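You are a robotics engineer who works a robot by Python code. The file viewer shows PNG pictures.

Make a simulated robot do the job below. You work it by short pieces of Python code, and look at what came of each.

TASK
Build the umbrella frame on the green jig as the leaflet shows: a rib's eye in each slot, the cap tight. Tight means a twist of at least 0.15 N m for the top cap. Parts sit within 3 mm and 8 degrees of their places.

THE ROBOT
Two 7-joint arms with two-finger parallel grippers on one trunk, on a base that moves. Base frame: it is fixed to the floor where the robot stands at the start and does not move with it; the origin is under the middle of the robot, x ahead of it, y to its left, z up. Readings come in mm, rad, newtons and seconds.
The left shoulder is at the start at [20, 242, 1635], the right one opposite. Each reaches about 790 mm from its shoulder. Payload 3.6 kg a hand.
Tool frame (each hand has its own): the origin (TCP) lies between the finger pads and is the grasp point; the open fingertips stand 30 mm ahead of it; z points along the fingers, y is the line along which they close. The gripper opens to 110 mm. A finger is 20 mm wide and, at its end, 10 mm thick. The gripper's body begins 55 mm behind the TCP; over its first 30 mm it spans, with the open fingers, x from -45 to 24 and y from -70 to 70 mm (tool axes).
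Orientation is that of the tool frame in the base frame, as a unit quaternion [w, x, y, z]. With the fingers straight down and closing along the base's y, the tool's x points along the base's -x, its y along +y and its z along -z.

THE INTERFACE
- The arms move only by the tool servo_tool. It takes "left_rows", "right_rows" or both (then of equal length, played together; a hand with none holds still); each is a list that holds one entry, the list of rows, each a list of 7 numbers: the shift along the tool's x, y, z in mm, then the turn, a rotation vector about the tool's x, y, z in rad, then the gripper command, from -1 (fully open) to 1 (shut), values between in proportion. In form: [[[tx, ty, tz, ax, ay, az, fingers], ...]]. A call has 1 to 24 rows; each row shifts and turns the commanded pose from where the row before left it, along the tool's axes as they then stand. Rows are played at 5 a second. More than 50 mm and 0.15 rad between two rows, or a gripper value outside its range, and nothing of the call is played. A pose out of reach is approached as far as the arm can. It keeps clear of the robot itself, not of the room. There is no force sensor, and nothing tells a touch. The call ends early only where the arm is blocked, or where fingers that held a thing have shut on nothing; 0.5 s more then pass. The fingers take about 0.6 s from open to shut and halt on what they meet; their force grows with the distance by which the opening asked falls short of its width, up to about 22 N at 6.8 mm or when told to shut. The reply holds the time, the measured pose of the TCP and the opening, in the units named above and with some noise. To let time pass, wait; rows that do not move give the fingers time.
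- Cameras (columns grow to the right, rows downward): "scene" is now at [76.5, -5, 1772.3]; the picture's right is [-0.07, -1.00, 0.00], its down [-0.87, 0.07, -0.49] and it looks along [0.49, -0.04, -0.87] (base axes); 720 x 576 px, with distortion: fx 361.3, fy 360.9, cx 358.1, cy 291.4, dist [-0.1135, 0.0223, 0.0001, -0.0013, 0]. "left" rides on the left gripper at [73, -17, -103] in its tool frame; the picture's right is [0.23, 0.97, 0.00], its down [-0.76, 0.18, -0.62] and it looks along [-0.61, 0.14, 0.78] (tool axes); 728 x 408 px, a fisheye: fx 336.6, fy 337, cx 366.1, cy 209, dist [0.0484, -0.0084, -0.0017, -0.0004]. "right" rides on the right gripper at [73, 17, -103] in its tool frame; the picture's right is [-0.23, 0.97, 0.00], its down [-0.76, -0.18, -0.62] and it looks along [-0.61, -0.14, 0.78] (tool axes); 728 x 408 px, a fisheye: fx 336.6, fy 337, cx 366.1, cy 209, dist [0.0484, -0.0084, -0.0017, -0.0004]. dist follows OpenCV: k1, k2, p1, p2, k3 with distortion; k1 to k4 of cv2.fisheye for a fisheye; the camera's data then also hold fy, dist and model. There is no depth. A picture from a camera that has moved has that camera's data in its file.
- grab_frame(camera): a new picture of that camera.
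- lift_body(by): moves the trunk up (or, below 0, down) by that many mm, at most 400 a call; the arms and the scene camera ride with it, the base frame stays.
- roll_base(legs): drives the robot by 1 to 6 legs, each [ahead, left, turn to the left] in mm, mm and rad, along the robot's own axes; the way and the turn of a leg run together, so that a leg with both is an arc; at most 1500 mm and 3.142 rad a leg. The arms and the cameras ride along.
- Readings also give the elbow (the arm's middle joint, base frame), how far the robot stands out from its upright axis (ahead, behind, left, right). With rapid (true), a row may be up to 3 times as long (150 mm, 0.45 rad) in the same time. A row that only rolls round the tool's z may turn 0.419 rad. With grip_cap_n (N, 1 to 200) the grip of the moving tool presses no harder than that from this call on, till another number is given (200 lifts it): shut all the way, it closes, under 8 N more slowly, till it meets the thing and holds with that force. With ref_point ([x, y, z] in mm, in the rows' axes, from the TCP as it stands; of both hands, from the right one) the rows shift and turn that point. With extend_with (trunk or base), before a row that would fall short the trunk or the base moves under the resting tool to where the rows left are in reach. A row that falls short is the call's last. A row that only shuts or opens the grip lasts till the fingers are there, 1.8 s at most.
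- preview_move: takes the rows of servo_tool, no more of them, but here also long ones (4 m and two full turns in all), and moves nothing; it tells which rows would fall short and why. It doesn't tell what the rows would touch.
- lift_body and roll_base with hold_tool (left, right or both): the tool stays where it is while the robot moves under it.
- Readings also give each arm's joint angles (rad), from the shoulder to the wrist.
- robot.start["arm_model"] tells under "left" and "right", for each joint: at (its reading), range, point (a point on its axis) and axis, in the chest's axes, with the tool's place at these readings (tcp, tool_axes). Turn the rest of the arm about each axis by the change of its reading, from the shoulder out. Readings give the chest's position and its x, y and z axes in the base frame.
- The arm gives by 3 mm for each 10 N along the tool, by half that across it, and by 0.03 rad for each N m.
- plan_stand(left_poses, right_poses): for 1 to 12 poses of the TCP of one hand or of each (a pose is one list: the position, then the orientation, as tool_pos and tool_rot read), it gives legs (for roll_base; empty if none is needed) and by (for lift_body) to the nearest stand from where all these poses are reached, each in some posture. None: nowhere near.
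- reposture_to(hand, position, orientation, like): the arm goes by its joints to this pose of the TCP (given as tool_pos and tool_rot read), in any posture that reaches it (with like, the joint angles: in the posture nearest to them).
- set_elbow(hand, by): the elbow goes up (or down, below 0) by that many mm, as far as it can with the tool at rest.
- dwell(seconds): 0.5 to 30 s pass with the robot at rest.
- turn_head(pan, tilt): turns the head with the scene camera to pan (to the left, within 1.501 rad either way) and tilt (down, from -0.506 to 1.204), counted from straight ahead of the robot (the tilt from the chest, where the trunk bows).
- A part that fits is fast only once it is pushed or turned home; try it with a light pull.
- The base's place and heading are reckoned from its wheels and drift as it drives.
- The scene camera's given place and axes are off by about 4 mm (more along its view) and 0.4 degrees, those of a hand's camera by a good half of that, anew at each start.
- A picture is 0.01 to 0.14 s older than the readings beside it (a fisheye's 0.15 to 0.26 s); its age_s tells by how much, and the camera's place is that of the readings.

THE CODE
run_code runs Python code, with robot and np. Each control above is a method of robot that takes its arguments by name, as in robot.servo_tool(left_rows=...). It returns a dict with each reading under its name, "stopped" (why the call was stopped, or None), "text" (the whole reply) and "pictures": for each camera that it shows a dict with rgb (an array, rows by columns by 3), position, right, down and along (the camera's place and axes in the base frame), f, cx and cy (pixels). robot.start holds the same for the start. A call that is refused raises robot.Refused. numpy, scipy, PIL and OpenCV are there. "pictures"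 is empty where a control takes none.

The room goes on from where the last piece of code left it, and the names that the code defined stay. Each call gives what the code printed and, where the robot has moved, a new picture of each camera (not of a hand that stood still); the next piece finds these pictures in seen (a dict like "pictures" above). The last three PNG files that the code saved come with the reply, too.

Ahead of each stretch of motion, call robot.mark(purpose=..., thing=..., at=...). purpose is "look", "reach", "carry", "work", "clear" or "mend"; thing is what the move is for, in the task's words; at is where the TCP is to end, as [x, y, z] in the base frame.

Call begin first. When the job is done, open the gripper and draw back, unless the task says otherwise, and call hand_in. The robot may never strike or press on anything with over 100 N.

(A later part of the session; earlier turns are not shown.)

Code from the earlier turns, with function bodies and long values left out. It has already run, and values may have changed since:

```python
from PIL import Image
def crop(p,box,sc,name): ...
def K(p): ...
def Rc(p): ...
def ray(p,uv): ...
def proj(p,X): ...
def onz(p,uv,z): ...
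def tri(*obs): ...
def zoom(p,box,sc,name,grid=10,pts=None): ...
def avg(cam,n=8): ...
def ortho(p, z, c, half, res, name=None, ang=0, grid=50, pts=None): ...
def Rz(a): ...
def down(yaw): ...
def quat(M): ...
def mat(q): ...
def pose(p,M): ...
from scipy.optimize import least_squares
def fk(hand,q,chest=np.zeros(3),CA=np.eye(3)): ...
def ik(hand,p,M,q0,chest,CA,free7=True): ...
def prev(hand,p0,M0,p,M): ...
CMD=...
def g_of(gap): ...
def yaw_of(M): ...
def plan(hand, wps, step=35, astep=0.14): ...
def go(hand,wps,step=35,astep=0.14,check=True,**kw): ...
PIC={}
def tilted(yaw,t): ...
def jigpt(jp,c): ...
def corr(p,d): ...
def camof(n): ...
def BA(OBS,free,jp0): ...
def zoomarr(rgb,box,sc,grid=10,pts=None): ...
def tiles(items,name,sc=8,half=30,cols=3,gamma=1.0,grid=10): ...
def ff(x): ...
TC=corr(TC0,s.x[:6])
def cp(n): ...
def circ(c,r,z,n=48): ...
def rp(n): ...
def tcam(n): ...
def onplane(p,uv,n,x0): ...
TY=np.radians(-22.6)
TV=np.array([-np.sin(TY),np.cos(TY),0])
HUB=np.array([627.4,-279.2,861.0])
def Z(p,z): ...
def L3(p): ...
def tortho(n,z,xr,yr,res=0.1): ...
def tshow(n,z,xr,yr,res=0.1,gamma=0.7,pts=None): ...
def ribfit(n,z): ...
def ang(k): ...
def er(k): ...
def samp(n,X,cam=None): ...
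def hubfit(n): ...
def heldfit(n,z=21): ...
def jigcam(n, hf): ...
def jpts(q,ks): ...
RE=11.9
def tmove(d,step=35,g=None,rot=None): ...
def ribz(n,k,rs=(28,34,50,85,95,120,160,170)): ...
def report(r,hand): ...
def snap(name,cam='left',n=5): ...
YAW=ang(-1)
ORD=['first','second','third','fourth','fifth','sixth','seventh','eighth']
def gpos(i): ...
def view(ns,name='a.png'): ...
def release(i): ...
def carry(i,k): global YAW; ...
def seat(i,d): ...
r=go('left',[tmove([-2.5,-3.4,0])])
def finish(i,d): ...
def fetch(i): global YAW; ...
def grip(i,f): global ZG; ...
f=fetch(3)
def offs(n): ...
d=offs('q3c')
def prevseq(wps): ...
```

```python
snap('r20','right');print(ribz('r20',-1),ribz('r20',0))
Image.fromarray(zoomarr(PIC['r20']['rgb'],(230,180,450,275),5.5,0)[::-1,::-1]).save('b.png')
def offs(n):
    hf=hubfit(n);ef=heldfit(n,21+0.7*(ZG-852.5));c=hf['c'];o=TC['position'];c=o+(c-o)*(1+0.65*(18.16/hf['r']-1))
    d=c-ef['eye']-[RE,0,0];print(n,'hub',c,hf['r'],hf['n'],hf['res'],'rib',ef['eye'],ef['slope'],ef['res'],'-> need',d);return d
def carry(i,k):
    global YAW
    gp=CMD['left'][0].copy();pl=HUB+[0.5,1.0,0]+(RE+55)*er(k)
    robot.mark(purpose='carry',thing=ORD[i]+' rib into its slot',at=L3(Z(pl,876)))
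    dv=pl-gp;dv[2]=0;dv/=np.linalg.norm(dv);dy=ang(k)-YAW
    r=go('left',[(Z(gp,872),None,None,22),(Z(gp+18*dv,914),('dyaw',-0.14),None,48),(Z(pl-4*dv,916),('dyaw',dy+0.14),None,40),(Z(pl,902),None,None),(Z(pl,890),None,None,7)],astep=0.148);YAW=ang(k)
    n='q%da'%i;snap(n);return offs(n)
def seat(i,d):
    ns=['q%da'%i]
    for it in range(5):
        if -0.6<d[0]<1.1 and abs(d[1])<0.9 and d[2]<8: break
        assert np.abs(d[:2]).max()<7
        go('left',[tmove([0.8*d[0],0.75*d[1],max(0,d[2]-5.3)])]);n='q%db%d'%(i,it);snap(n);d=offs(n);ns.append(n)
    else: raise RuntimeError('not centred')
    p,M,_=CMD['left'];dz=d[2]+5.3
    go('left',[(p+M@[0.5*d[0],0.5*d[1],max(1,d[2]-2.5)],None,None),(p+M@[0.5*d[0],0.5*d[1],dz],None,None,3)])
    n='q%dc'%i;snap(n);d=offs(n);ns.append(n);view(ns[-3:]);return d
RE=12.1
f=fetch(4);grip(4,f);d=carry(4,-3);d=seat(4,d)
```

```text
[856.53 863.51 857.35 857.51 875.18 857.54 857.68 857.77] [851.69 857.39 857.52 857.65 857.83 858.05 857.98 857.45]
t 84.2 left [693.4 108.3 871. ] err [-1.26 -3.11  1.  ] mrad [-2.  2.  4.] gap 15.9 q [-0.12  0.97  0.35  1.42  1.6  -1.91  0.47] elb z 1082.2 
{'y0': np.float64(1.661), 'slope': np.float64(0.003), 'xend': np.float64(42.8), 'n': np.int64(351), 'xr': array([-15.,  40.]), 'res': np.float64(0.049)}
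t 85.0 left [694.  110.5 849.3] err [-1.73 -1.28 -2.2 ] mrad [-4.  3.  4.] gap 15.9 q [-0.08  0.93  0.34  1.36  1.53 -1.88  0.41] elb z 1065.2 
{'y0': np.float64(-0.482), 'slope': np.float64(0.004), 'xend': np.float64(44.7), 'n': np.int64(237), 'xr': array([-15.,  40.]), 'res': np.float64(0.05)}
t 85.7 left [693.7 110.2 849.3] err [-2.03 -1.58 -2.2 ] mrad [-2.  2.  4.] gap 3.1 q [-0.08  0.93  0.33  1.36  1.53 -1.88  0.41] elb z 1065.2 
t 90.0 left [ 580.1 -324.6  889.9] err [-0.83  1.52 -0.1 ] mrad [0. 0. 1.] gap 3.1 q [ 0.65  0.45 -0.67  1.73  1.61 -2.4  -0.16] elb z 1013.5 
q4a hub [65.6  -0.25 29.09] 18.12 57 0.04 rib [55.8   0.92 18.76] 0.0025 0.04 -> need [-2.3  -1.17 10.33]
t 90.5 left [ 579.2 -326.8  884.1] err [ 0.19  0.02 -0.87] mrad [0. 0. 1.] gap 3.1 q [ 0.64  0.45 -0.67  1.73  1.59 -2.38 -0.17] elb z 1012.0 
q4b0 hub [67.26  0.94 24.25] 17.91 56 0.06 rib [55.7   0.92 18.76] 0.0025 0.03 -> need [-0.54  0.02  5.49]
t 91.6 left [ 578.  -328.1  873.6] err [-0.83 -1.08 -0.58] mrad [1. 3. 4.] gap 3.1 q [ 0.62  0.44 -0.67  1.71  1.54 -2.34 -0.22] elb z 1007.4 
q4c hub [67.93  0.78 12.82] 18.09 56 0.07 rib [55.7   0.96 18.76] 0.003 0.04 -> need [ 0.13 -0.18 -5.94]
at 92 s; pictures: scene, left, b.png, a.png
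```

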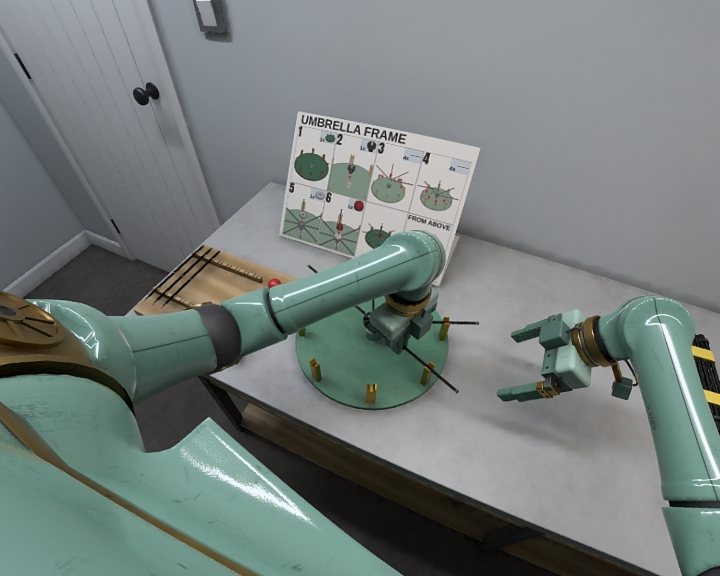

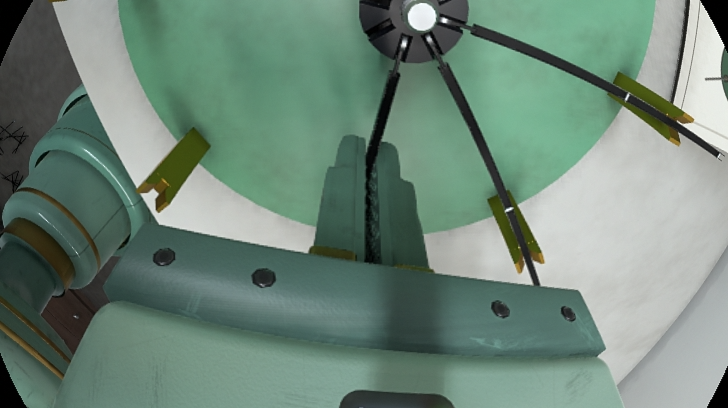

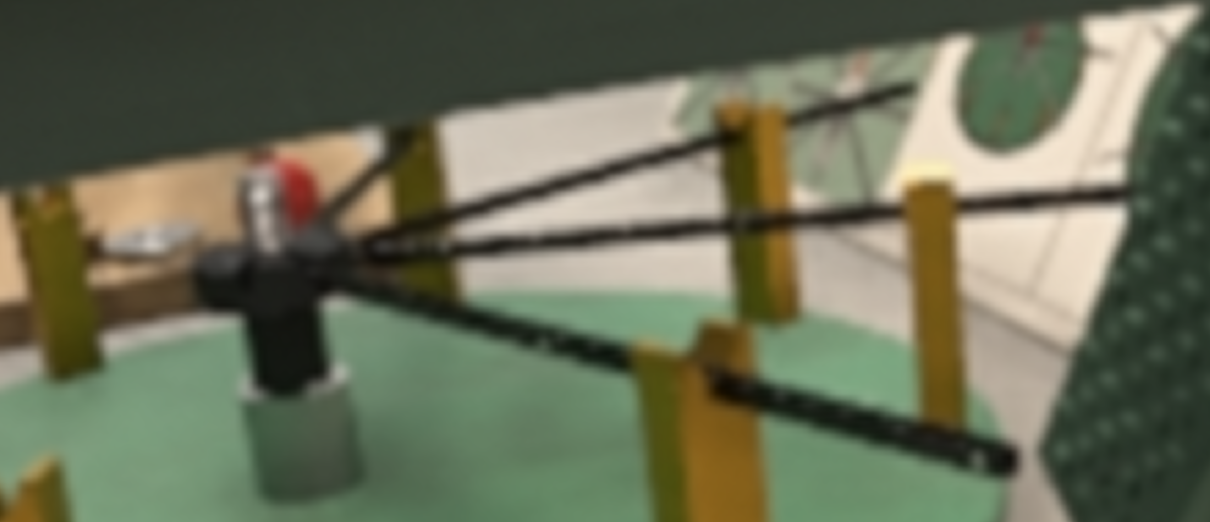

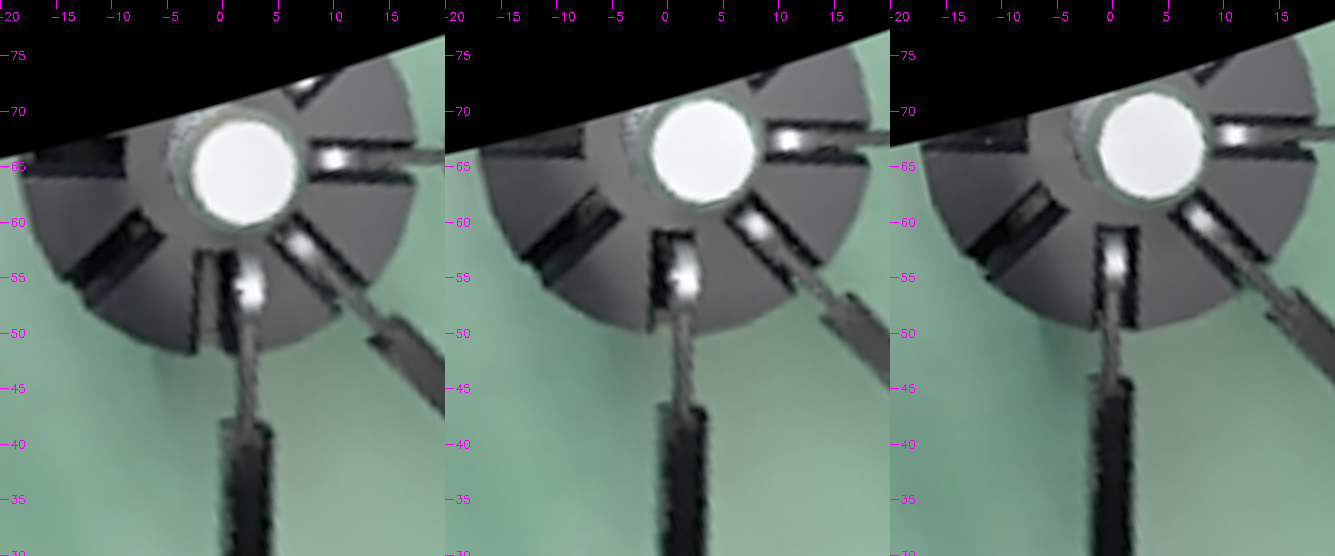

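```python
finish(4,d);release(4);view(['q4k'],'b.png')
f=fetch(5);grip(5,f);d=carry(5,-4);d=seat(5,d)
```

```text
t 93.0 left [ 578.4 -325.8  918.9] err [-0.43  1.22  0.9 ] mrad [-1. -3.  6.] gap 15.9 q [ 0.72  0.5  -0.73  1.8   1.76 -2.46 -0.02] elb z 1031.9 
t 96.7 left [703.7 134.3 870.7] err [-1.04 -0.42  0.7 ] mrad [-1.  4.  4.] gap 15.9 q [-0.16  1.12  0.24  1.31  1.68 -1.71  0.36] elb z 1116.7 
{'y0': np.float64(-0.26), 'slope': np.float64(0.004), 'xend': np.float64(43.5), 'n': np.int64(351), 'xr': array([-15.,  40.]), 'res': np.float64(0.066)}
t 97.5 left [702.  132.6 850.6] err [-2.8  -1.36 -1.05] mrad [2. 2. 2.] gap 15.9 q [-0.12  1.09  0.19  1.27  1.64 -1.67  0.33] elb z 1106.5 
{'y0': np.float64(1.842), 'slope': np.float64(0.001), 'xend': np.float64(44.6), 'n': np.int64(250), 'xr': array([-15.,  40.]), 'res': np.float64(0.066)}
t 98.0 left [702.3 132.7 851. ] err [-2.5  -1.26 -0.65] mrad [3. 4. 2.] gap 2.8 q [-0.12  1.09  0.19  1.27  1.64 -1.68  0.33] elb z 1106.1 
t 103.0 left [ 559.2 -279.4  887.7] err [-1.6  -0.53 -2.3 ] mrad [-2. -2.  0.] gap 2.8 q [ 0.54  0.58 -0.64  1.92  1.66 -2.39 -0.9 ] elb z 1009.4 
q5a hub [66.32 -0.06 23.25] 18.96 28 0.05 rib [55.3   0.59 19.95] -0.0001 0.04 -> need [-1.08 -0.65  3.3 ]
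t 103.5 left [ 558.5 -279.9  888.5] err [-1.43 -1.51 -1.5 ] mrad [-4. -2.  0.] gap 2.8 q [ 0.54  0.59 -0.64  1.93  1.66 -2.39 -0.9 ] elb z 1014.6 
q5b0 hub [70.84 -1.84 22.71] 19.27 31 0.74 rib [55.2   0.62 19.95] 0.0006 0.04 -> need [ 3.54 -2.46  2.76]
t 104.0 left [ 561.4 -278.1  889.5] err [-1.34 -1.58 -0.5 ] mrad [-4. -2.  0.] gap 2.8 q [ 0.54  0.59 -0.64  1.92  1.66 -2.38 -0.9 ] elb z 1014.9 
q5b1 hub [65.95  1.05 26.87] 18.54 33 0.07 rib [55.2   0.62 19.95] 0.0003 0.04 -> need [-1.35  0.43  6.92]
t 104.5 left [ 560.8 -276.8  886.8] err [-0.86  0.05 -1.58] mrad [-2. -2.  0.] gap 2.8 q [ 0.53  0.59 -0.64  1.92  1.65 -2.38 -0.91] elb z 1011.1 
q5b2 hub [65.04  2.27 25.07] 18.35 33 0.09 rib [55.2   0.64 19.95] 0.001 0.04 -> need [-2.26  1.63  5.12]
t 105.2 left [ 558.4 -280.4  887. ] err [-1.47 -2.31 -1.38] mrad [-4. -2.  0.] gap 2.8 q [ 0.53  0.59 -0.64  1.92  1.65 -2.38 -0.9 ] elb z 1012.5 
q5b3 hub [66.8   0.71 25.21] 18.36 31 0.09 rib [55.2   0.61 19.95] -0.0 0.04 -> need [-0.5   0.1   5.26]
t 106.5 left [ 557.7 -280.2  876.3] err [-1.92 -2.06 -1.51] mrad [-2. -2.  0.] gap 2.8 q [ 0.5   0.56 -0.62  1.9   1.6  -2.36 -0.95] elb z 1006.2 
q5c hub [67.76  0.48 15.35] 18.18 26 0.08 rib [55.2   0.55 19.95] -0.0011 0.04 -> need [ 0.46 -0.06 -4.6 ]
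at 106 s; pictures: scene, left, b.png, a.png
```

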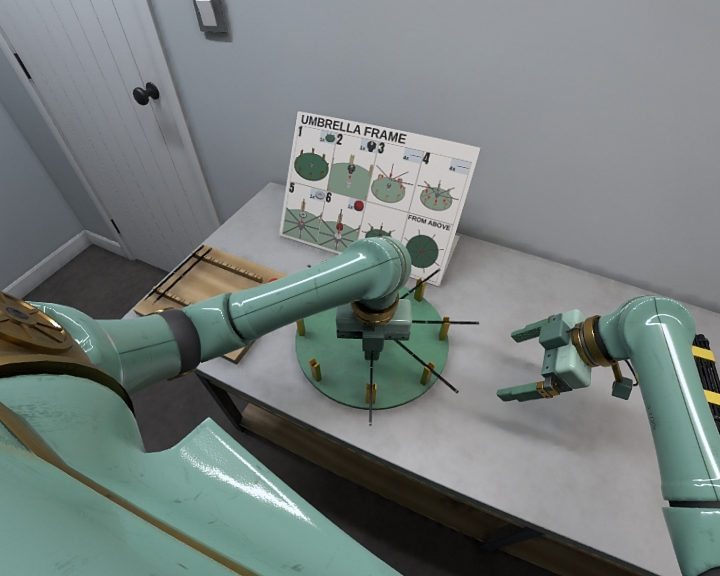

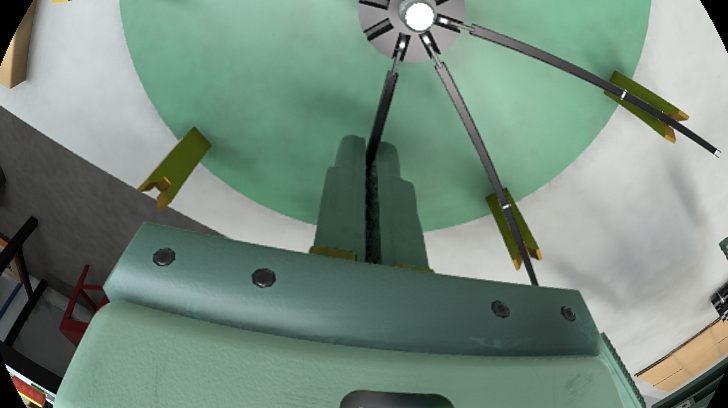

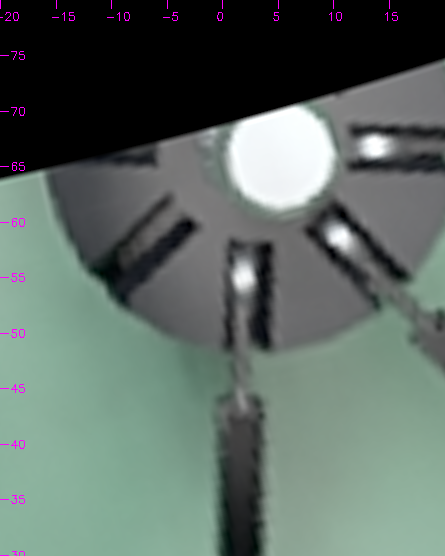

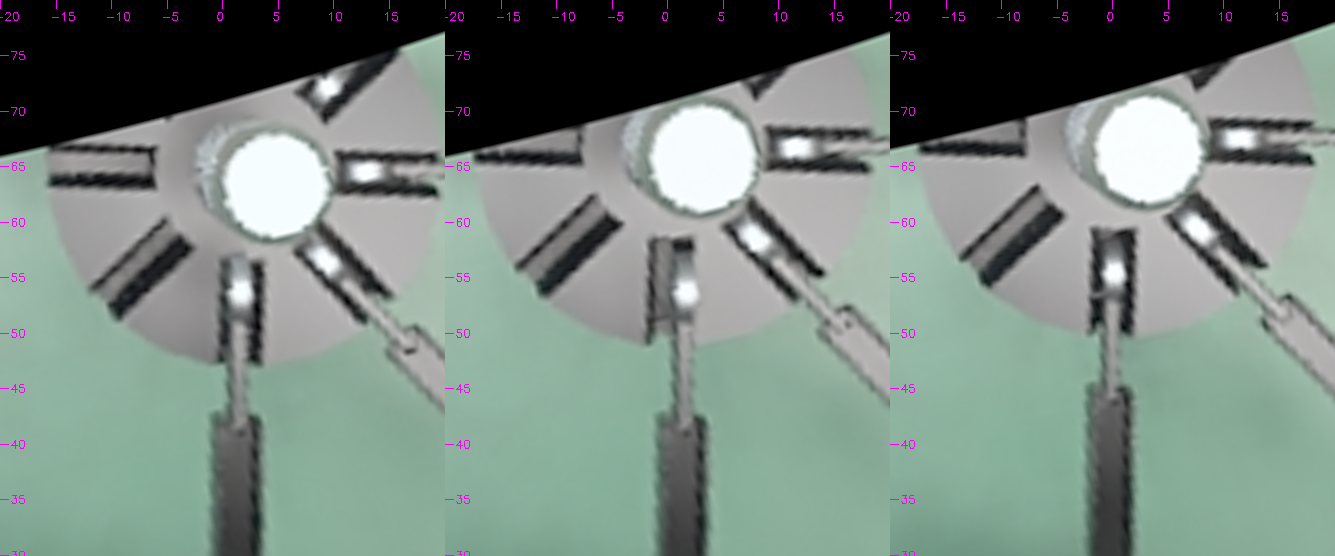

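```python
def hubfit(n):
    p=PIC[n];c=p['tM'].T@(HUB-p['tp']);z=c[2];c=c[:2].copy()
    for it in range(4):
        A=np.radians([a+d for a in np.arange(22.5,360,45) for d in np.arange(-11,12,2.)]);rs=np.arange(14,22,0.1) if it<2 else np.arange(16,20.2,0.1)
        X=np.stack([c[0]+np.cos(A)[:,None]*rs,c[1]+np.sin(A)[:,None]*rs,np.full((len(A),len(rs)),z)],-1)
        v=samp(n,X);E=[]
        for i in range(len(A)):
            if np.isnan(v[i]).any(): continue
            a,b=np.median(v[i,:10],0),np.median(v[i,-10:],0);w=b-a
            if w@[-.5,1,-.5]<8: continue
            if it<2: w=np.array([-.5,1,-.5])
            g=v[i]@w;j=np.nonzero(g<(a+b)@w/2)[0][-1];E.append(X[i,j]+[0.05*np.cos(A[i]),0.05*np.sin(A[i]),0])
        E=np.array(E);s=least_squares(lambda x:np.r_[np.linalg.norm(E[:,:2]-x[:2],axis=1)-x[2],(x[2]-18.16)*(20 if it<2 else 1)],[*c,18.16],loss='soft_l1',f_scale=0.1);c=s.x[:2]
    return dict(c=np.r_[c,z],r=s.x[2].round(2),n=len(E),res=np.median(np.abs(s.fun)).round(2))
for n in ['q4a','q4c','q5a','q5b0','q5b1','q5b2','q5b3','q5c']: d=offs(n)
```

```text
q4a hub [65.64 -0.25 29.19] 18.1 58 0.05 rib [55.5   1.08 19.95] 0.002 0.04 -> need [-1.96 -1.33  9.24]
q4c hub [67.94  0.8  12.9 ] 18.07 57 0.04 rib [55.5   1.14 19.95] 0.0033 0.04 -> need [ 0.34 -0.34 -7.05]
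q5a hub [65.29 -0.25 28.02] 17.91 58 0.05 rib [55.3   0.59 19.95] -0.0001 0.04 -> need [-2.11 -0.84  8.07]
q5b0 hub [65.87 -0.42 27.4 ] 18.21 57 0.05 rib [55.2   0.62 19.95] 0.0006 0.04 -> need [-1.43 -1.04  7.45]
q5b1 hub [65.61  1.1  28.31] 18.23 58 0.05 rib [55.2   0.62 19.95] 0.0003 0.04 -> need [-1.69  0.49  8.36]
q5b2 hub [64.57  2.31 27.07] 17.92 60 0.05 rib [55.2   0.64 19.95] 0.001 0.04 -> need [-2.73  1.68  7.12]
q5b3 hub [66.72  0.7  26.23] 18.14 57 0.01 rib [55.2   0.61 19.95] -0.0 0.04 -> need [-0.58  0.09  6.28]
q5c hub [67.55  0.58 15.7 ] 18.1 57 0.05 rib [55.2   0.55 19.95] -0.0011 0.04 -> need [ 0.25  0.03 -4.25]
at 106 s; pictures: none, as the robot has not moved
```

```python
finish(5,d);release(5);view(['q5k'],'b.png')
f=fetch(6);grip(6,f);d=carry(6,-5);d=seat(6,d)
```

```text
t 108.0 left [ 561.  -277.9  917.3] err [ 1.38  0.24 -0.7 ] mrad [-2. -2.  0.] gap 15.8 q [ 0.61  0.63 -0.68  1.97  1.79 -2.44 -0.79] elb z 1028.9 
t 112.9 left [714.  158.5 867.7] err [-0.02  0.13 -2.3 ] mrad [-2.  2.  0.] gap 15.8 q [-0.1   1.15  0.19  1.18  1.7  -1.67  0.24] elb z 1122.0 
{'y0': np.float64(-2.089), 'slope': np.float64(0.002), 'xend': np.float64(44.8), 'n': np.int64(351), 'xr': array([-15.,  40.]), 'res': np.float64(0.108)}
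t 113.6 left [711.7 155.5 854.3] err [-1.01 -1.19  1.15] mrad [0. 0. 0.] gap 15.8 q [-0.07  1.12  0.15  1.16  1.66 -1.64  0.22] elb z 1113.5 
{'y0': np.float64(0.924), 'slope': np.float64(0.003), 'xend': np.float64(43.7), 'n': np.int64(245), 'xr': array([-15.,  40.]), 'res': np.float64(0.065)}
t 114.2 left [712.4 157.5 853.6] err [-0.31  0.81  0.45] mrad [0. 0. 0.] gap 3.0 q [-0.08  1.12  0.16  1.16  1.66 -1.64  0.22] elb z 1113.4 
t 119.6 left [ 586.2 -212.4  915.4] err [-0.54 -0.92 -0.51] mrad [0. 0. 2.] gap 3.0 q [ 0.46  0.78 -0.49  2.01  1.78 -2.38 -1.62] elb z 1040.9 
t 120.9 left [ 579.2 -232.2  892. ] err [-0.78 -0.97  2.  ] mrad [ 0.  0. -2.] gap 3.0 q [ 0.44  0.68 -0.5   1.96  1.68 -2.38 -1.8 ] elb z 1018.2 
q6a hub [65.87  0.1  30.42] 18.28 57 0.06 rib [54.4   0.8  21.77] 0.0014 0.05 -> need [-0.63 -0.71  8.65]
t 121.3 left [ 578.9 -230.5  888.2] err [-1.09 -0.01  1.55] mrad [3. 1. 0.] gap 3.0 q [ 0.43  0.67 -0.5   1.96  1.66 -2.37 -1.81] elb z 1017.9 
q6b0 hub [66.18  1.12 28.64] 17.82 57 0.05 rib [54.4   0.8  21.77] 0.001 0.05 -> need [-0.32  0.32  6.87]
t 122.4 left [ 579.7 -233.2  876.8] err [-0.07 -2.7   2.33] mrad [3. 1. 0.] gap 3.0 q [ 0.41  0.65 -0.49  1.93  1.6  -2.33 -1.86] elb z 1009.2 
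q6c hub [65.99  0.92 15.8 ] 18.12 59 0.06 rib [54.5   0.64 21.77] -0.0023 0.06 -> need [-0.61  0.28 -5.97]
at 122 s; pictures: scene, left, b.png, a.png
```

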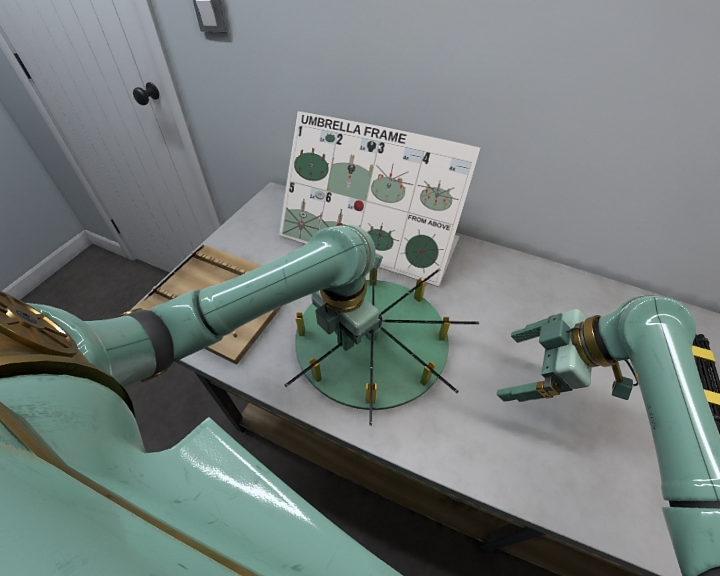

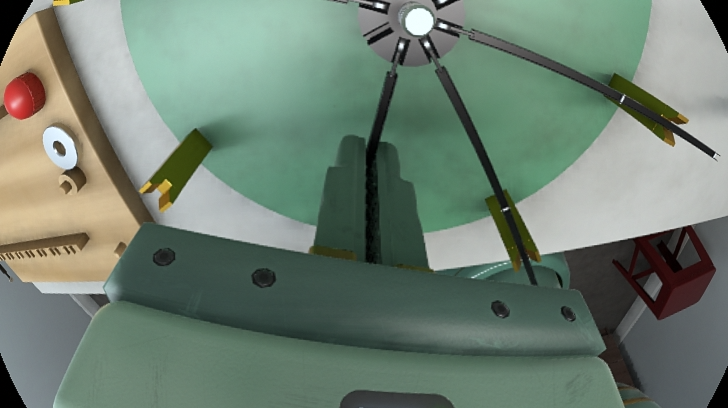

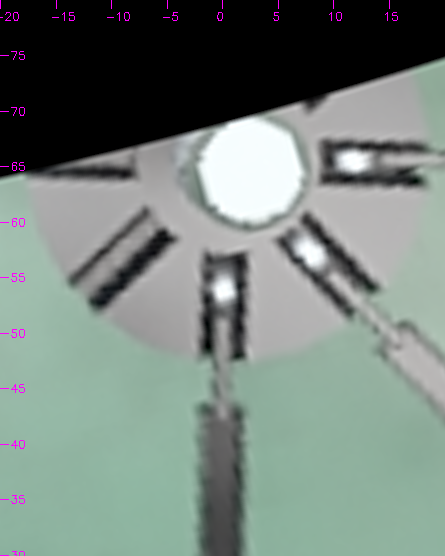

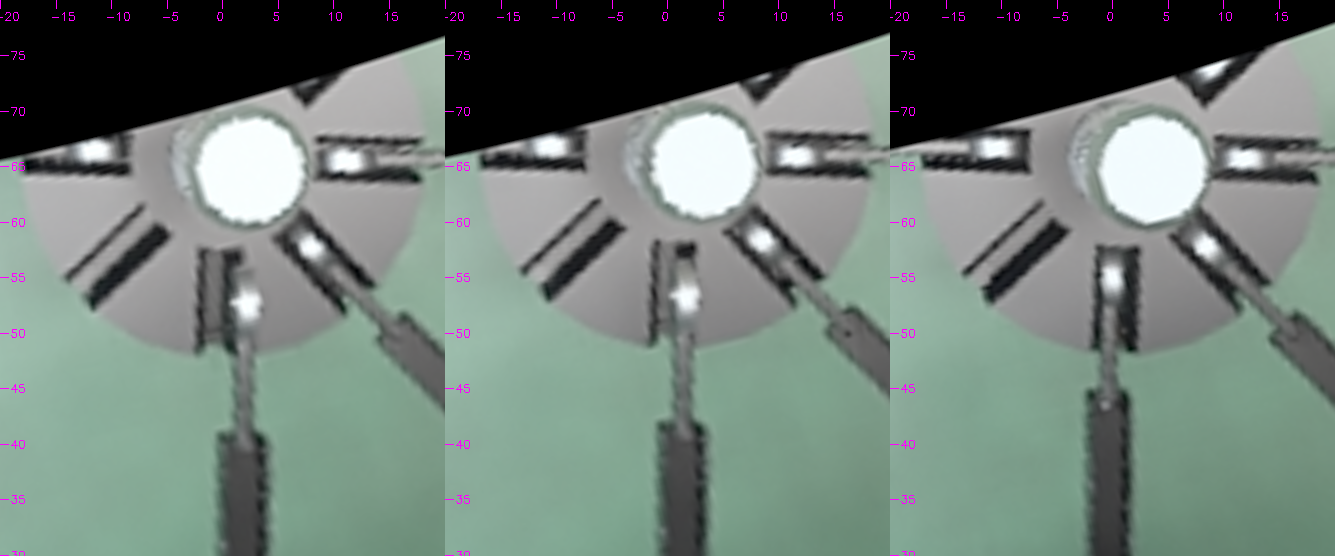

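```python
finish(6,d);release(6);view(['q6k'],'b.png')
gp=gpos(7);pl=HUB+67*er(-6)
t=prevseq([(Z(gp,910),TY),(Z(gp,850),TY),(Z(gp,912),TY),(Z(pl,914),ang(-6)),(Z(pl,873),ang(-6))]);print(t)
assert 'every row' in t
f=fetch(7);grip(7,f);d=carry(7,-6);d=seat(7,d)
```

```text
t 123.8 left [ 580.  -230.3  918.9] err [0.23 0.2  0.9 ] mrad [ 2. -1.  0.] gap 16.2 q [ 0.51  0.74 -0.55  2.01  1.8  -2.41 -1.7 ] elb z 1038.4 
every row is in reach
t 129.0 left [706.2 125.9 908.7] err [ 1.06 -2.4  -0.07] mrad [ 1.  2. -1.] gap 16.2 q [-0.25  1.2   0.31  1.4   1.78 -1.76  0.17] elb z 1140.5 
t 130.2 left [721.2 179.8 870.1] err [-2.63 -2.    0.1 ] mrad [-4.  1. -6.] gap 16.2 q [-0.03  1.16  0.14  1.06  1.71 -1.66  0.14] elb z 1124.0 
{'y0': np.float64(-0.832), 'slope': np.float64(-0.006), 'xend': np.float64(44.4), 'n': np.int64(347), 'xr': array([-15.,  40.]), 'res': np.float64(0.058)}
t 131.0 left [721.8 178.6 852. ] err [-1.35 -2.28  0.05] mrad [-4.  1. -6.] gap 16.2 q [ 0.03  1.12  0.1   1.01  1.66 -1.63  0.1 ] elb z 1111.4 
{'y0': np.float64(0.293), 'slope': np.float64(-0.01), 'xend': np.float64(44.2), 'n': np.int64(234), 'xr': array([-15.,  40.]), 'res': np.float64(0.061)}
t 131.6 left [722.3 178.6 851.8] err [-0.85 -2.28 -0.15] mrad [-4. -1. -6.] gap 3.0 q [ 0.03  1.12  0.1   1.01  1.66 -1.63  0.1 ] elb z 1114.2 
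t 137.0 left [ 651.1 -118.3  916.9] err [ 1.03 -0.54  1.38] mrad [ 1.  2. -3.] gap 3.0 q [ 0.32  0.94 -0.25  1.86  1.76 -2.2  -1.97] elb z 1067.8 
t 139.4 left [ 626.4 -213.9  890.4] err [-0.83 -2.8   0.4 ] mrad [3. 3. 1.] gap 3.0 q [ 0.46  0.66 -0.4   1.81  1.65 -2.36 -2.77] elb z 1020.0 
q7a hub [64.3   0.85 29.93] 18.01 60 0.05 rib [55.2   0.99 20.51] 0.0051 0.04 -> need [-3.   -0.14  9.42]
t 140.1 left [ 627.3 -211.1  886.3] err [-0.01 -2.4   0.42] mrad [1. 4. 1.] gap 3.0 q [ 0.45  0.66 -0.39  1.81  1.63 -2.35 -2.79] elb z 1019.0 
q7b0 hub [66.91  1.59 25.81] 18.03 57 0.06 rib [55.2   1.04 20.51] 0.0064 0.05 -> need [-0.39  0.55  5.3 ]
t 141.1 left [ 627.8 -211.2  876.6] err [ 0.76 -2.69  1.32] mrad [-0.  6.  4.] gap 3.0 q [ 0.43  0.64 -0.38  1.79  1.58 -2.31 -2.83] elb z 1012.5 
q7c hub [67.48  1.03 15.82] 18.11 57 0.06 rib [55.3   0.73 20.51] -0.001 0.04 -> need [ 0.08  0.31 -4.69]
at 141 s; pictures: scene, left, b.png, a.png
```

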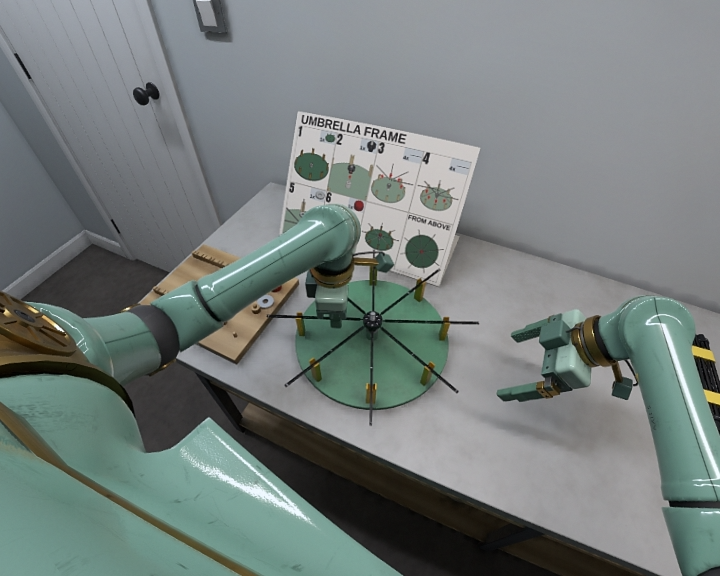

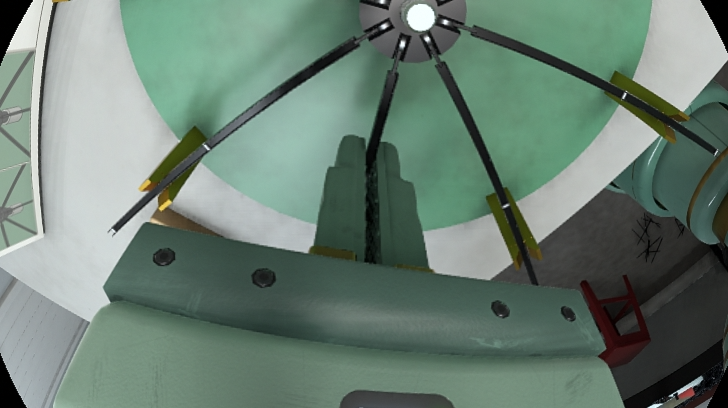

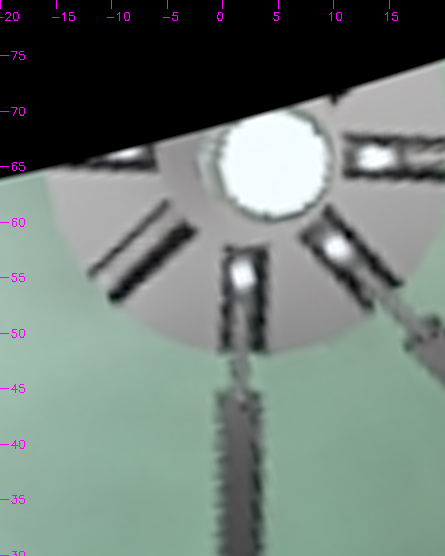

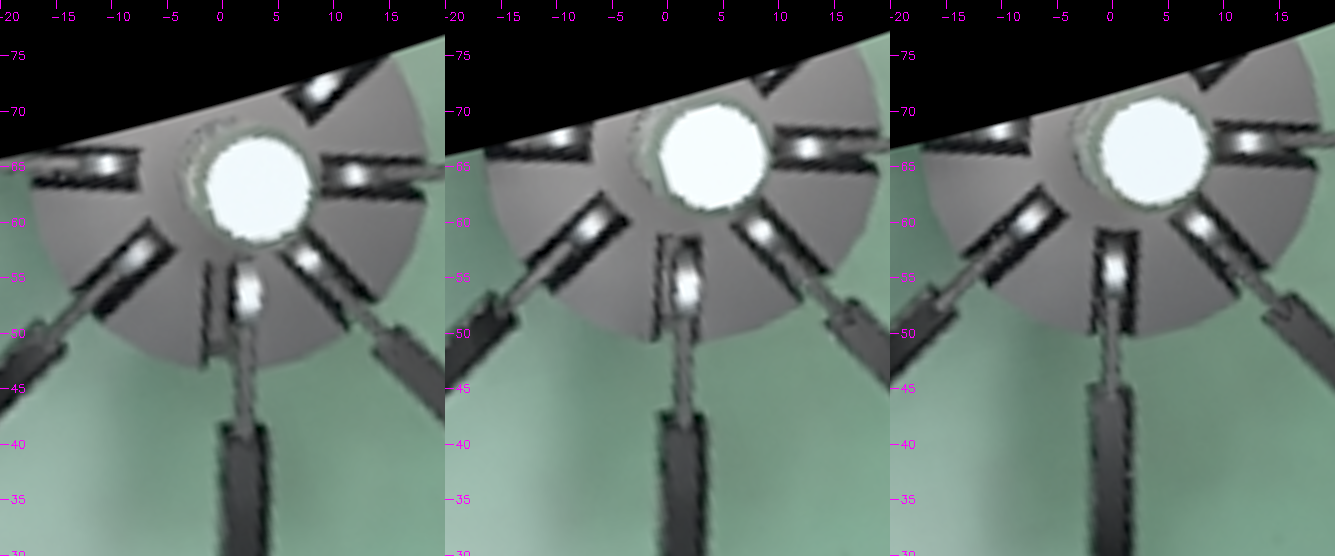

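```python
finish(7,d);release(7)
W0=np.array([691.15,-55.45,820]);C0=np.array([735,-69,824])
ns=['h5','h7','q2c','q6c','p0a','p1b']
tiles([(PIC[n],proj(rp(n),W0),proj(rp(n),np.r_[circ(W0,15,820,24),circ(W0,5.5,820,12)])) for n in ns],'a.png',6,36)
tiles([(PIC[n],proj(rp(n),C0),proj(rp(n),np.r_[circ(C0,13,812.6,24),circ(C0,13,828,24)])) for n in ns[:4]],'b.png',7,32,2)
```

```text
t 142.6 left [ 627.7 -209.4  917.7] err [ 0.66 -0.89 -0.3 ] mrad [1. 4. 4.] gap 16.1 q [ 0.51  0.72 -0.42  1.86  1.78 -2.42 -2.67] elb z 1039.4
at 143 s; pictures: scene, left, a.png, b.png
```

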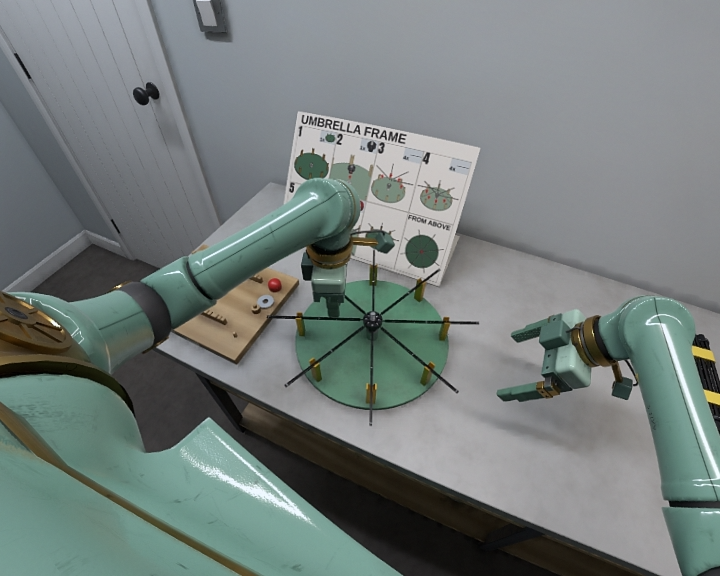

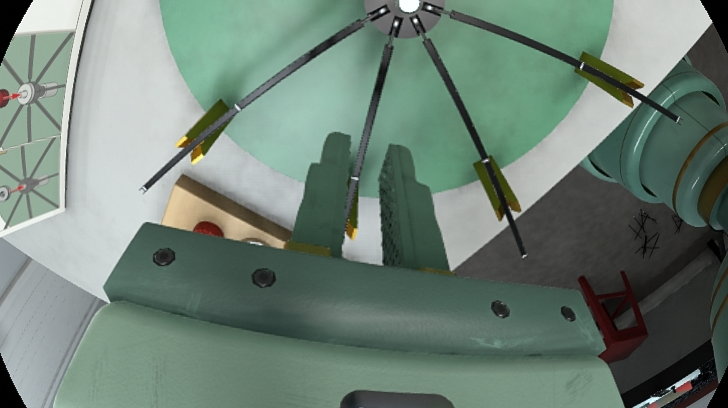

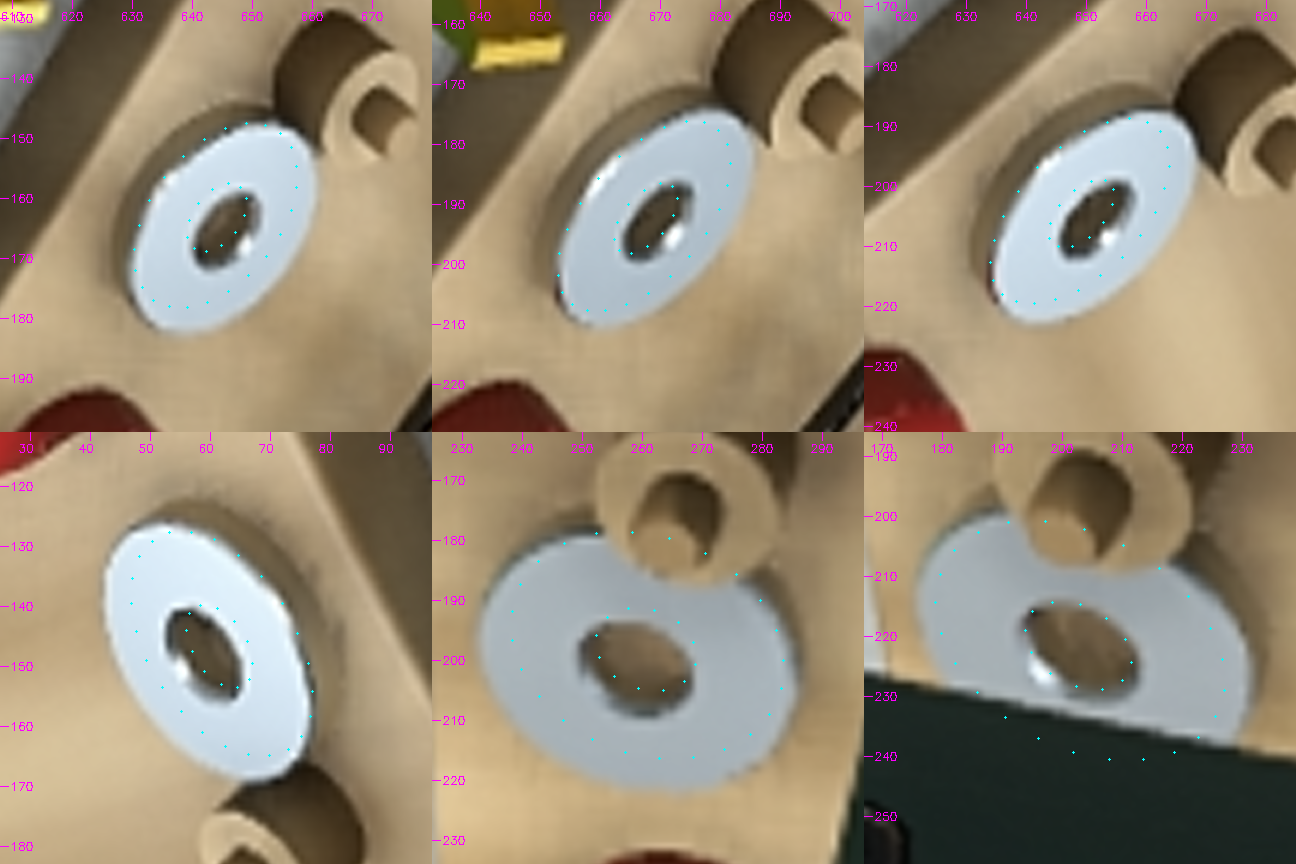

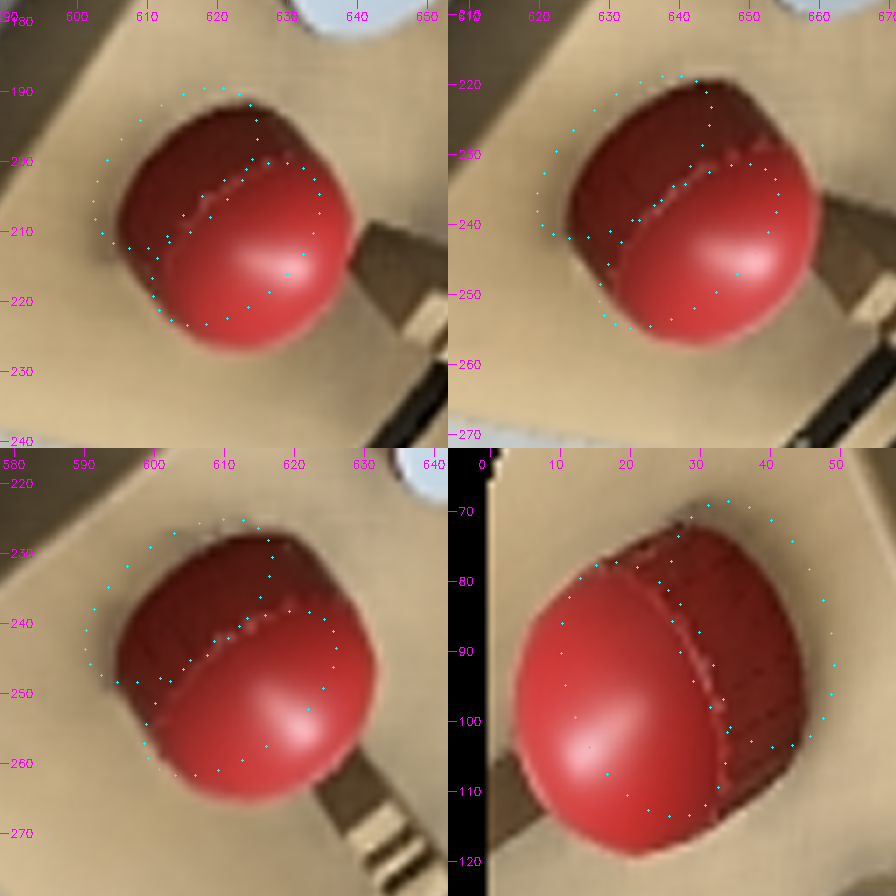

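```python
def edges_circle(n,cam,c,z,r0,r1,wvec,A=None,inside_high=True):
    A=np.radians(np.arange(0,360,6.)) if A is None else A;rs=np.arange(r0,r1,0.1)
    X=np.stack([c[0]+np.cos(A)[:,None]*rs,c[1]+np.sin(A)[:,None]*rs,np.full((len(A),len(rs)),z)],-1)
    v=samp(n,X,cam)@np.array(wvec,float);E=[]
    for i in range(len(A)):
        g=v[i]
        if np.isnan(g).any(): continue
        a,b=np.median(g[:12]),np.median(g[-12:])
        if a-b<45: continue
        j=np.nonzero(g<(a+b)/2)[0][0];E.append(X[i,j])
    return proj(cam,np.array(E))
ns=['h5','h7','q2c','q6c','q6a','p0a','j1','h2']
EE={n:edges_circle(n,rp(n),W0,821.5,11,22,[-1,0,1]) for n in ns}
def f(x): return np.concatenate([np.linalg.norm(onz(rp(n),EE[n],x[2])[:,:2]-x[:2],axis=1)-x[3] for n in ns])
s=least_squares(f,[*W0,17],loss='soft_l1',f_scale=0.3);print(s.x,np.median(abs(s.fun)));W=s.x[:3];WR=s.x[3]
for n in ns:
    e=onz(rp(n),EE[n],W[2]);print(n,least_squares(lambda x:np.linalg.norm(e[:,:2]-x[:2],axis=1)-x[2],[*W[:2],17],loss='soft_l1',f_scale=0.1).x)
its=[]
for n in ['h7','q6c']:
    e=onz(rp(n),EE[n],W[2]);c=least_squares(lambda x:np.linalg.norm(e[:,:2]-x[:2],axis=1)-x[2],[*W[:2],17],loss='soft_l1',f_scale=0.1).x
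    its.append((PIC[n],proj(rp(n),W),proj(rp(n),np.r_[circ(c,c[2],W[2],36),circ(c,c[2],W[2]-5,36)])))
tiles(its,'a.png',10,30,2)
```

```text
[691.11 -55.45 822.39  17.42] 0.5341243407290435
h5 [691.53 -55.62  17.38]
h7 [689.61 -56.14  17.23]
q2c [690.05 -55.74  17.32]
q6c [691.44 -55.62  17.42]
q6a [691.84 -52.99  17.53]
p0a [691.29 -56.03  17.62]
j1 [690.57 -54.2   17.46]
h2 [691.55 -55.24  17.47]
at 143 s; pictures: a.png
```

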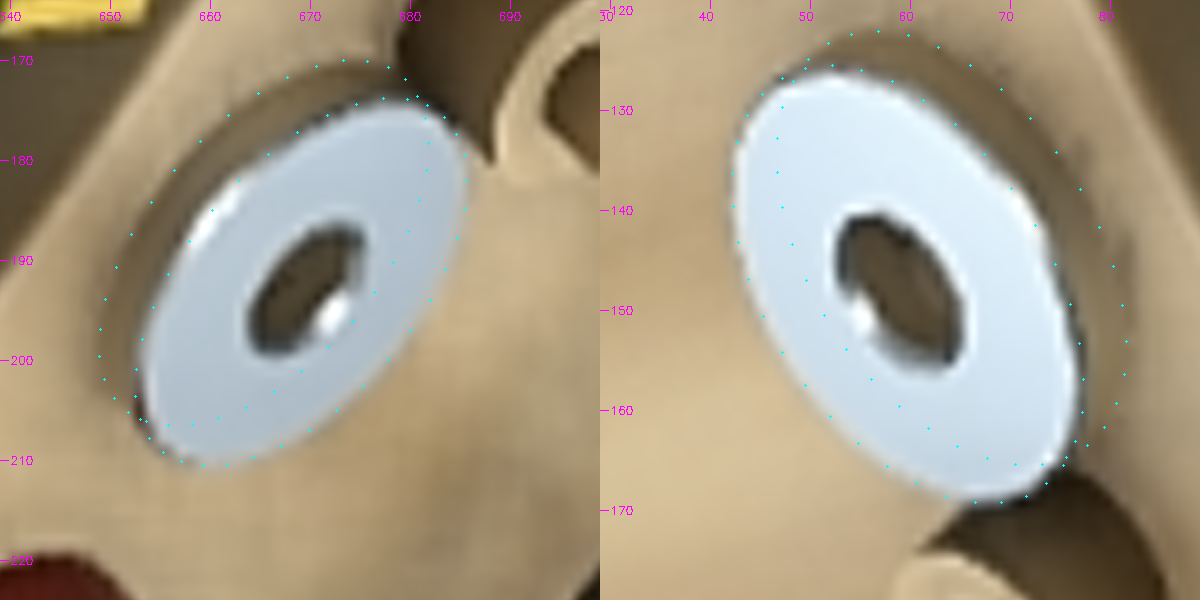

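```python
robot.mark(purpose='reach',thing='washer',at=[691,-55.5,847])
wp=W+[0.3,1.2,0]
r=go('left',[(Z(wp+[-4,-10,0],905),('dyaw',TY-np.pi-YAW),g_of(47),35),(Z(wp,880),None,None),(Z(wp,860),None,None,10)],astep=0.148);YAW=TY-np.pi
def washfit(n,c0=None):
    p=PIC[n];c=p['tM'].T@(W-p['tp']) if c0 is None else np.array(c0,float)
    uv=edges_circle(n,TC,c,c[2],11,22,[-1,0,1]);e=onz(TC,uv,c[2])
    s=least_squares(lambda x:np.linalg.norm(e[:,:2]-x[:2],axis=1)-x[2],[*c[:2],17.4],loss='soft_l1',f_scale=0.1)
    o=TC['position'];cc=np.r_[s.x[:2],c[2]];print(n,cc,s.x[2].round(2),len(e),np.median(abs(s.fun)).round(2),'by size',o+(cc-o)*17.45/s.x[2]);return cc,s.x[2]
snap('w1');c,rr=washfit('w1')
zoom(255*(PIC['w1']['rgb']/255)**0.7,(280,10,460,210),5,'a.png',10,proj(TC,circ(c,rr,c[2])))
```

```text
t 145.2 left [690.7 -56.3 861.7] err [-0.71 -2.05  1.7 ] mrad [-2.  2. -2.] gap 46.8 q [ 0.22  0.85 -0.07  1.6   1.55 -2.04 -2.22] elb z 1045.2 
w1 [ 0.43 -2.77 39.3 ] 16.59 18 0.12 by size [-3.42 -2.05 46.71]
at 145 s; pictures: scene, left, a.png
```

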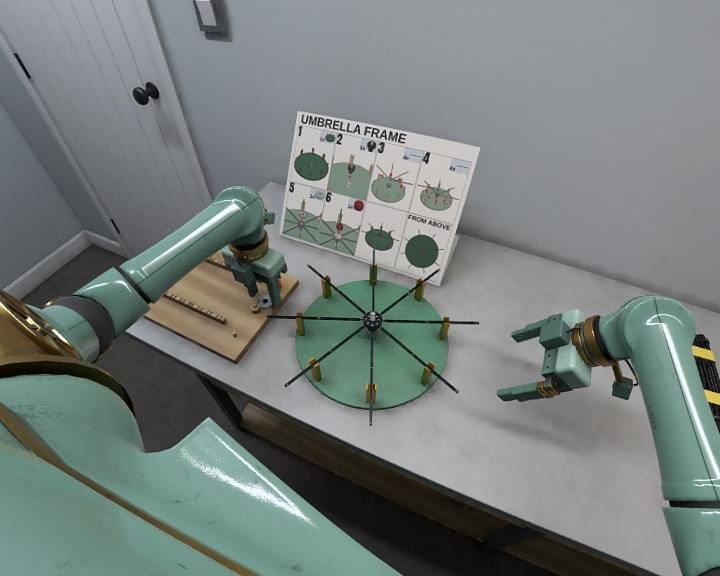

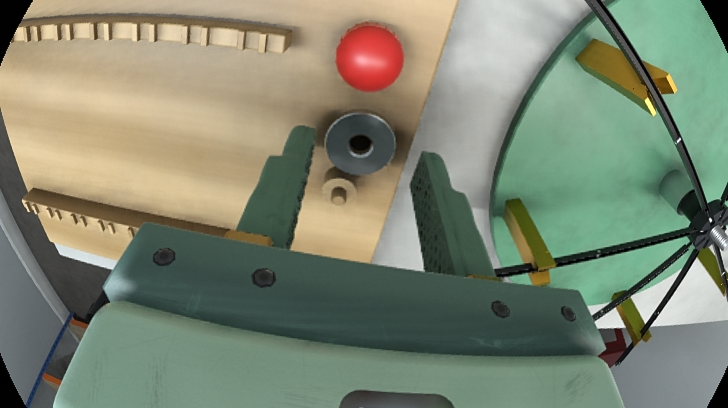

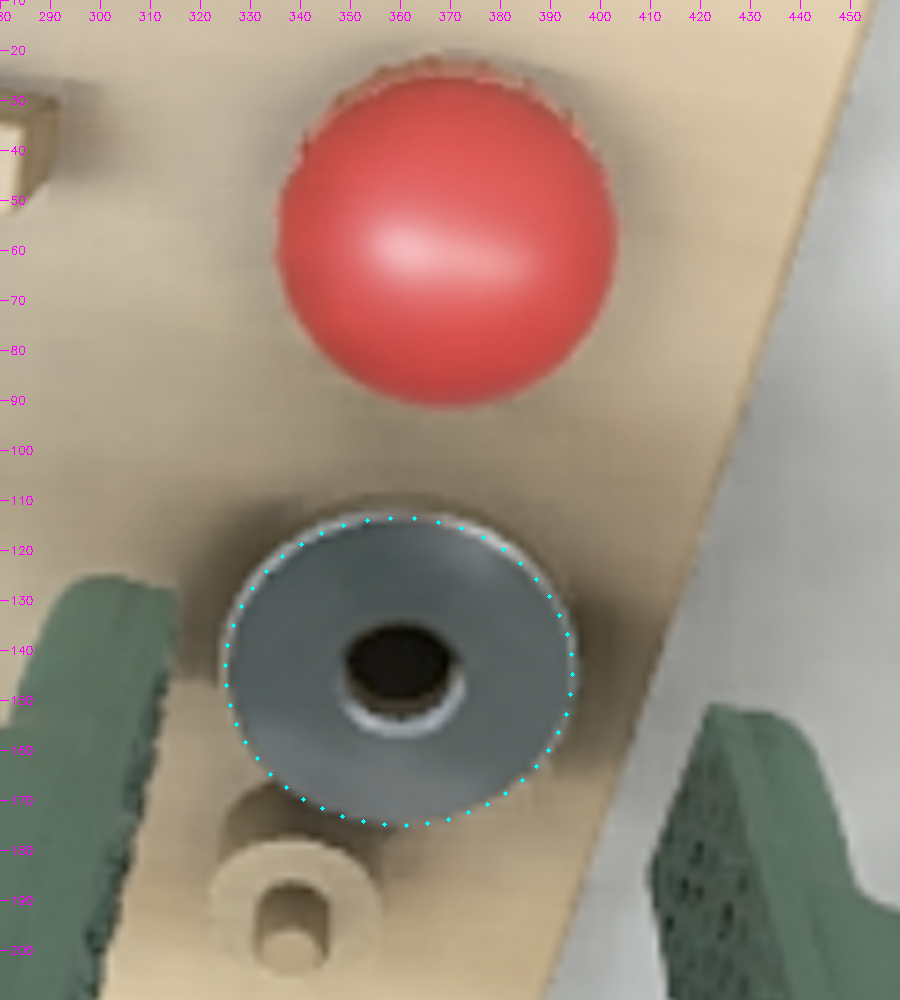

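```python
def circ_pts(uv,z):
    e=onz(TC,uv,z);s=least_squares(lambda x:np.linalg.norm(e[:,:2]-x[:2],axis=1)-x[2],[*e.mean(0)[:2],15]);return s.x
print(circ_pts([(324,143),(396.2,144),(360,111.8),(361,175.3),(334,121.5),(386,122)],39.3))
p,M,_=CMD['left']
r=go('left',[(p+M@[0,-2.7,5],None,None),(p+M@[0,-2.7,15],None,None,5)])
snap('w2');snap('r21','right')
zoom(255*(PIC['w2']['rgb']/255)**0.7,(280,10,460,230),5,'a.png',10,proj(TC,circ([0,0.65],17.45,25)))
Image.fromarray(zoomarr(PIC['r21']['rgb'],(380,205,470,255),10,0)[::-1,::-1]).save('b.png')
```

```text
[ 0.74 -2.68 17.17]
t 146.1 left [691.3 -52.8 848.2] err [-1.15 -1.05  3.2 ] mrad [-4.  3. -2.] gap 47.0 q [ 0.21  0.83 -0.07  1.56  1.5  -1.99 -2.27] elb z 1041.5
at 146 s; pictures: scene, left, a.png, b.png
```

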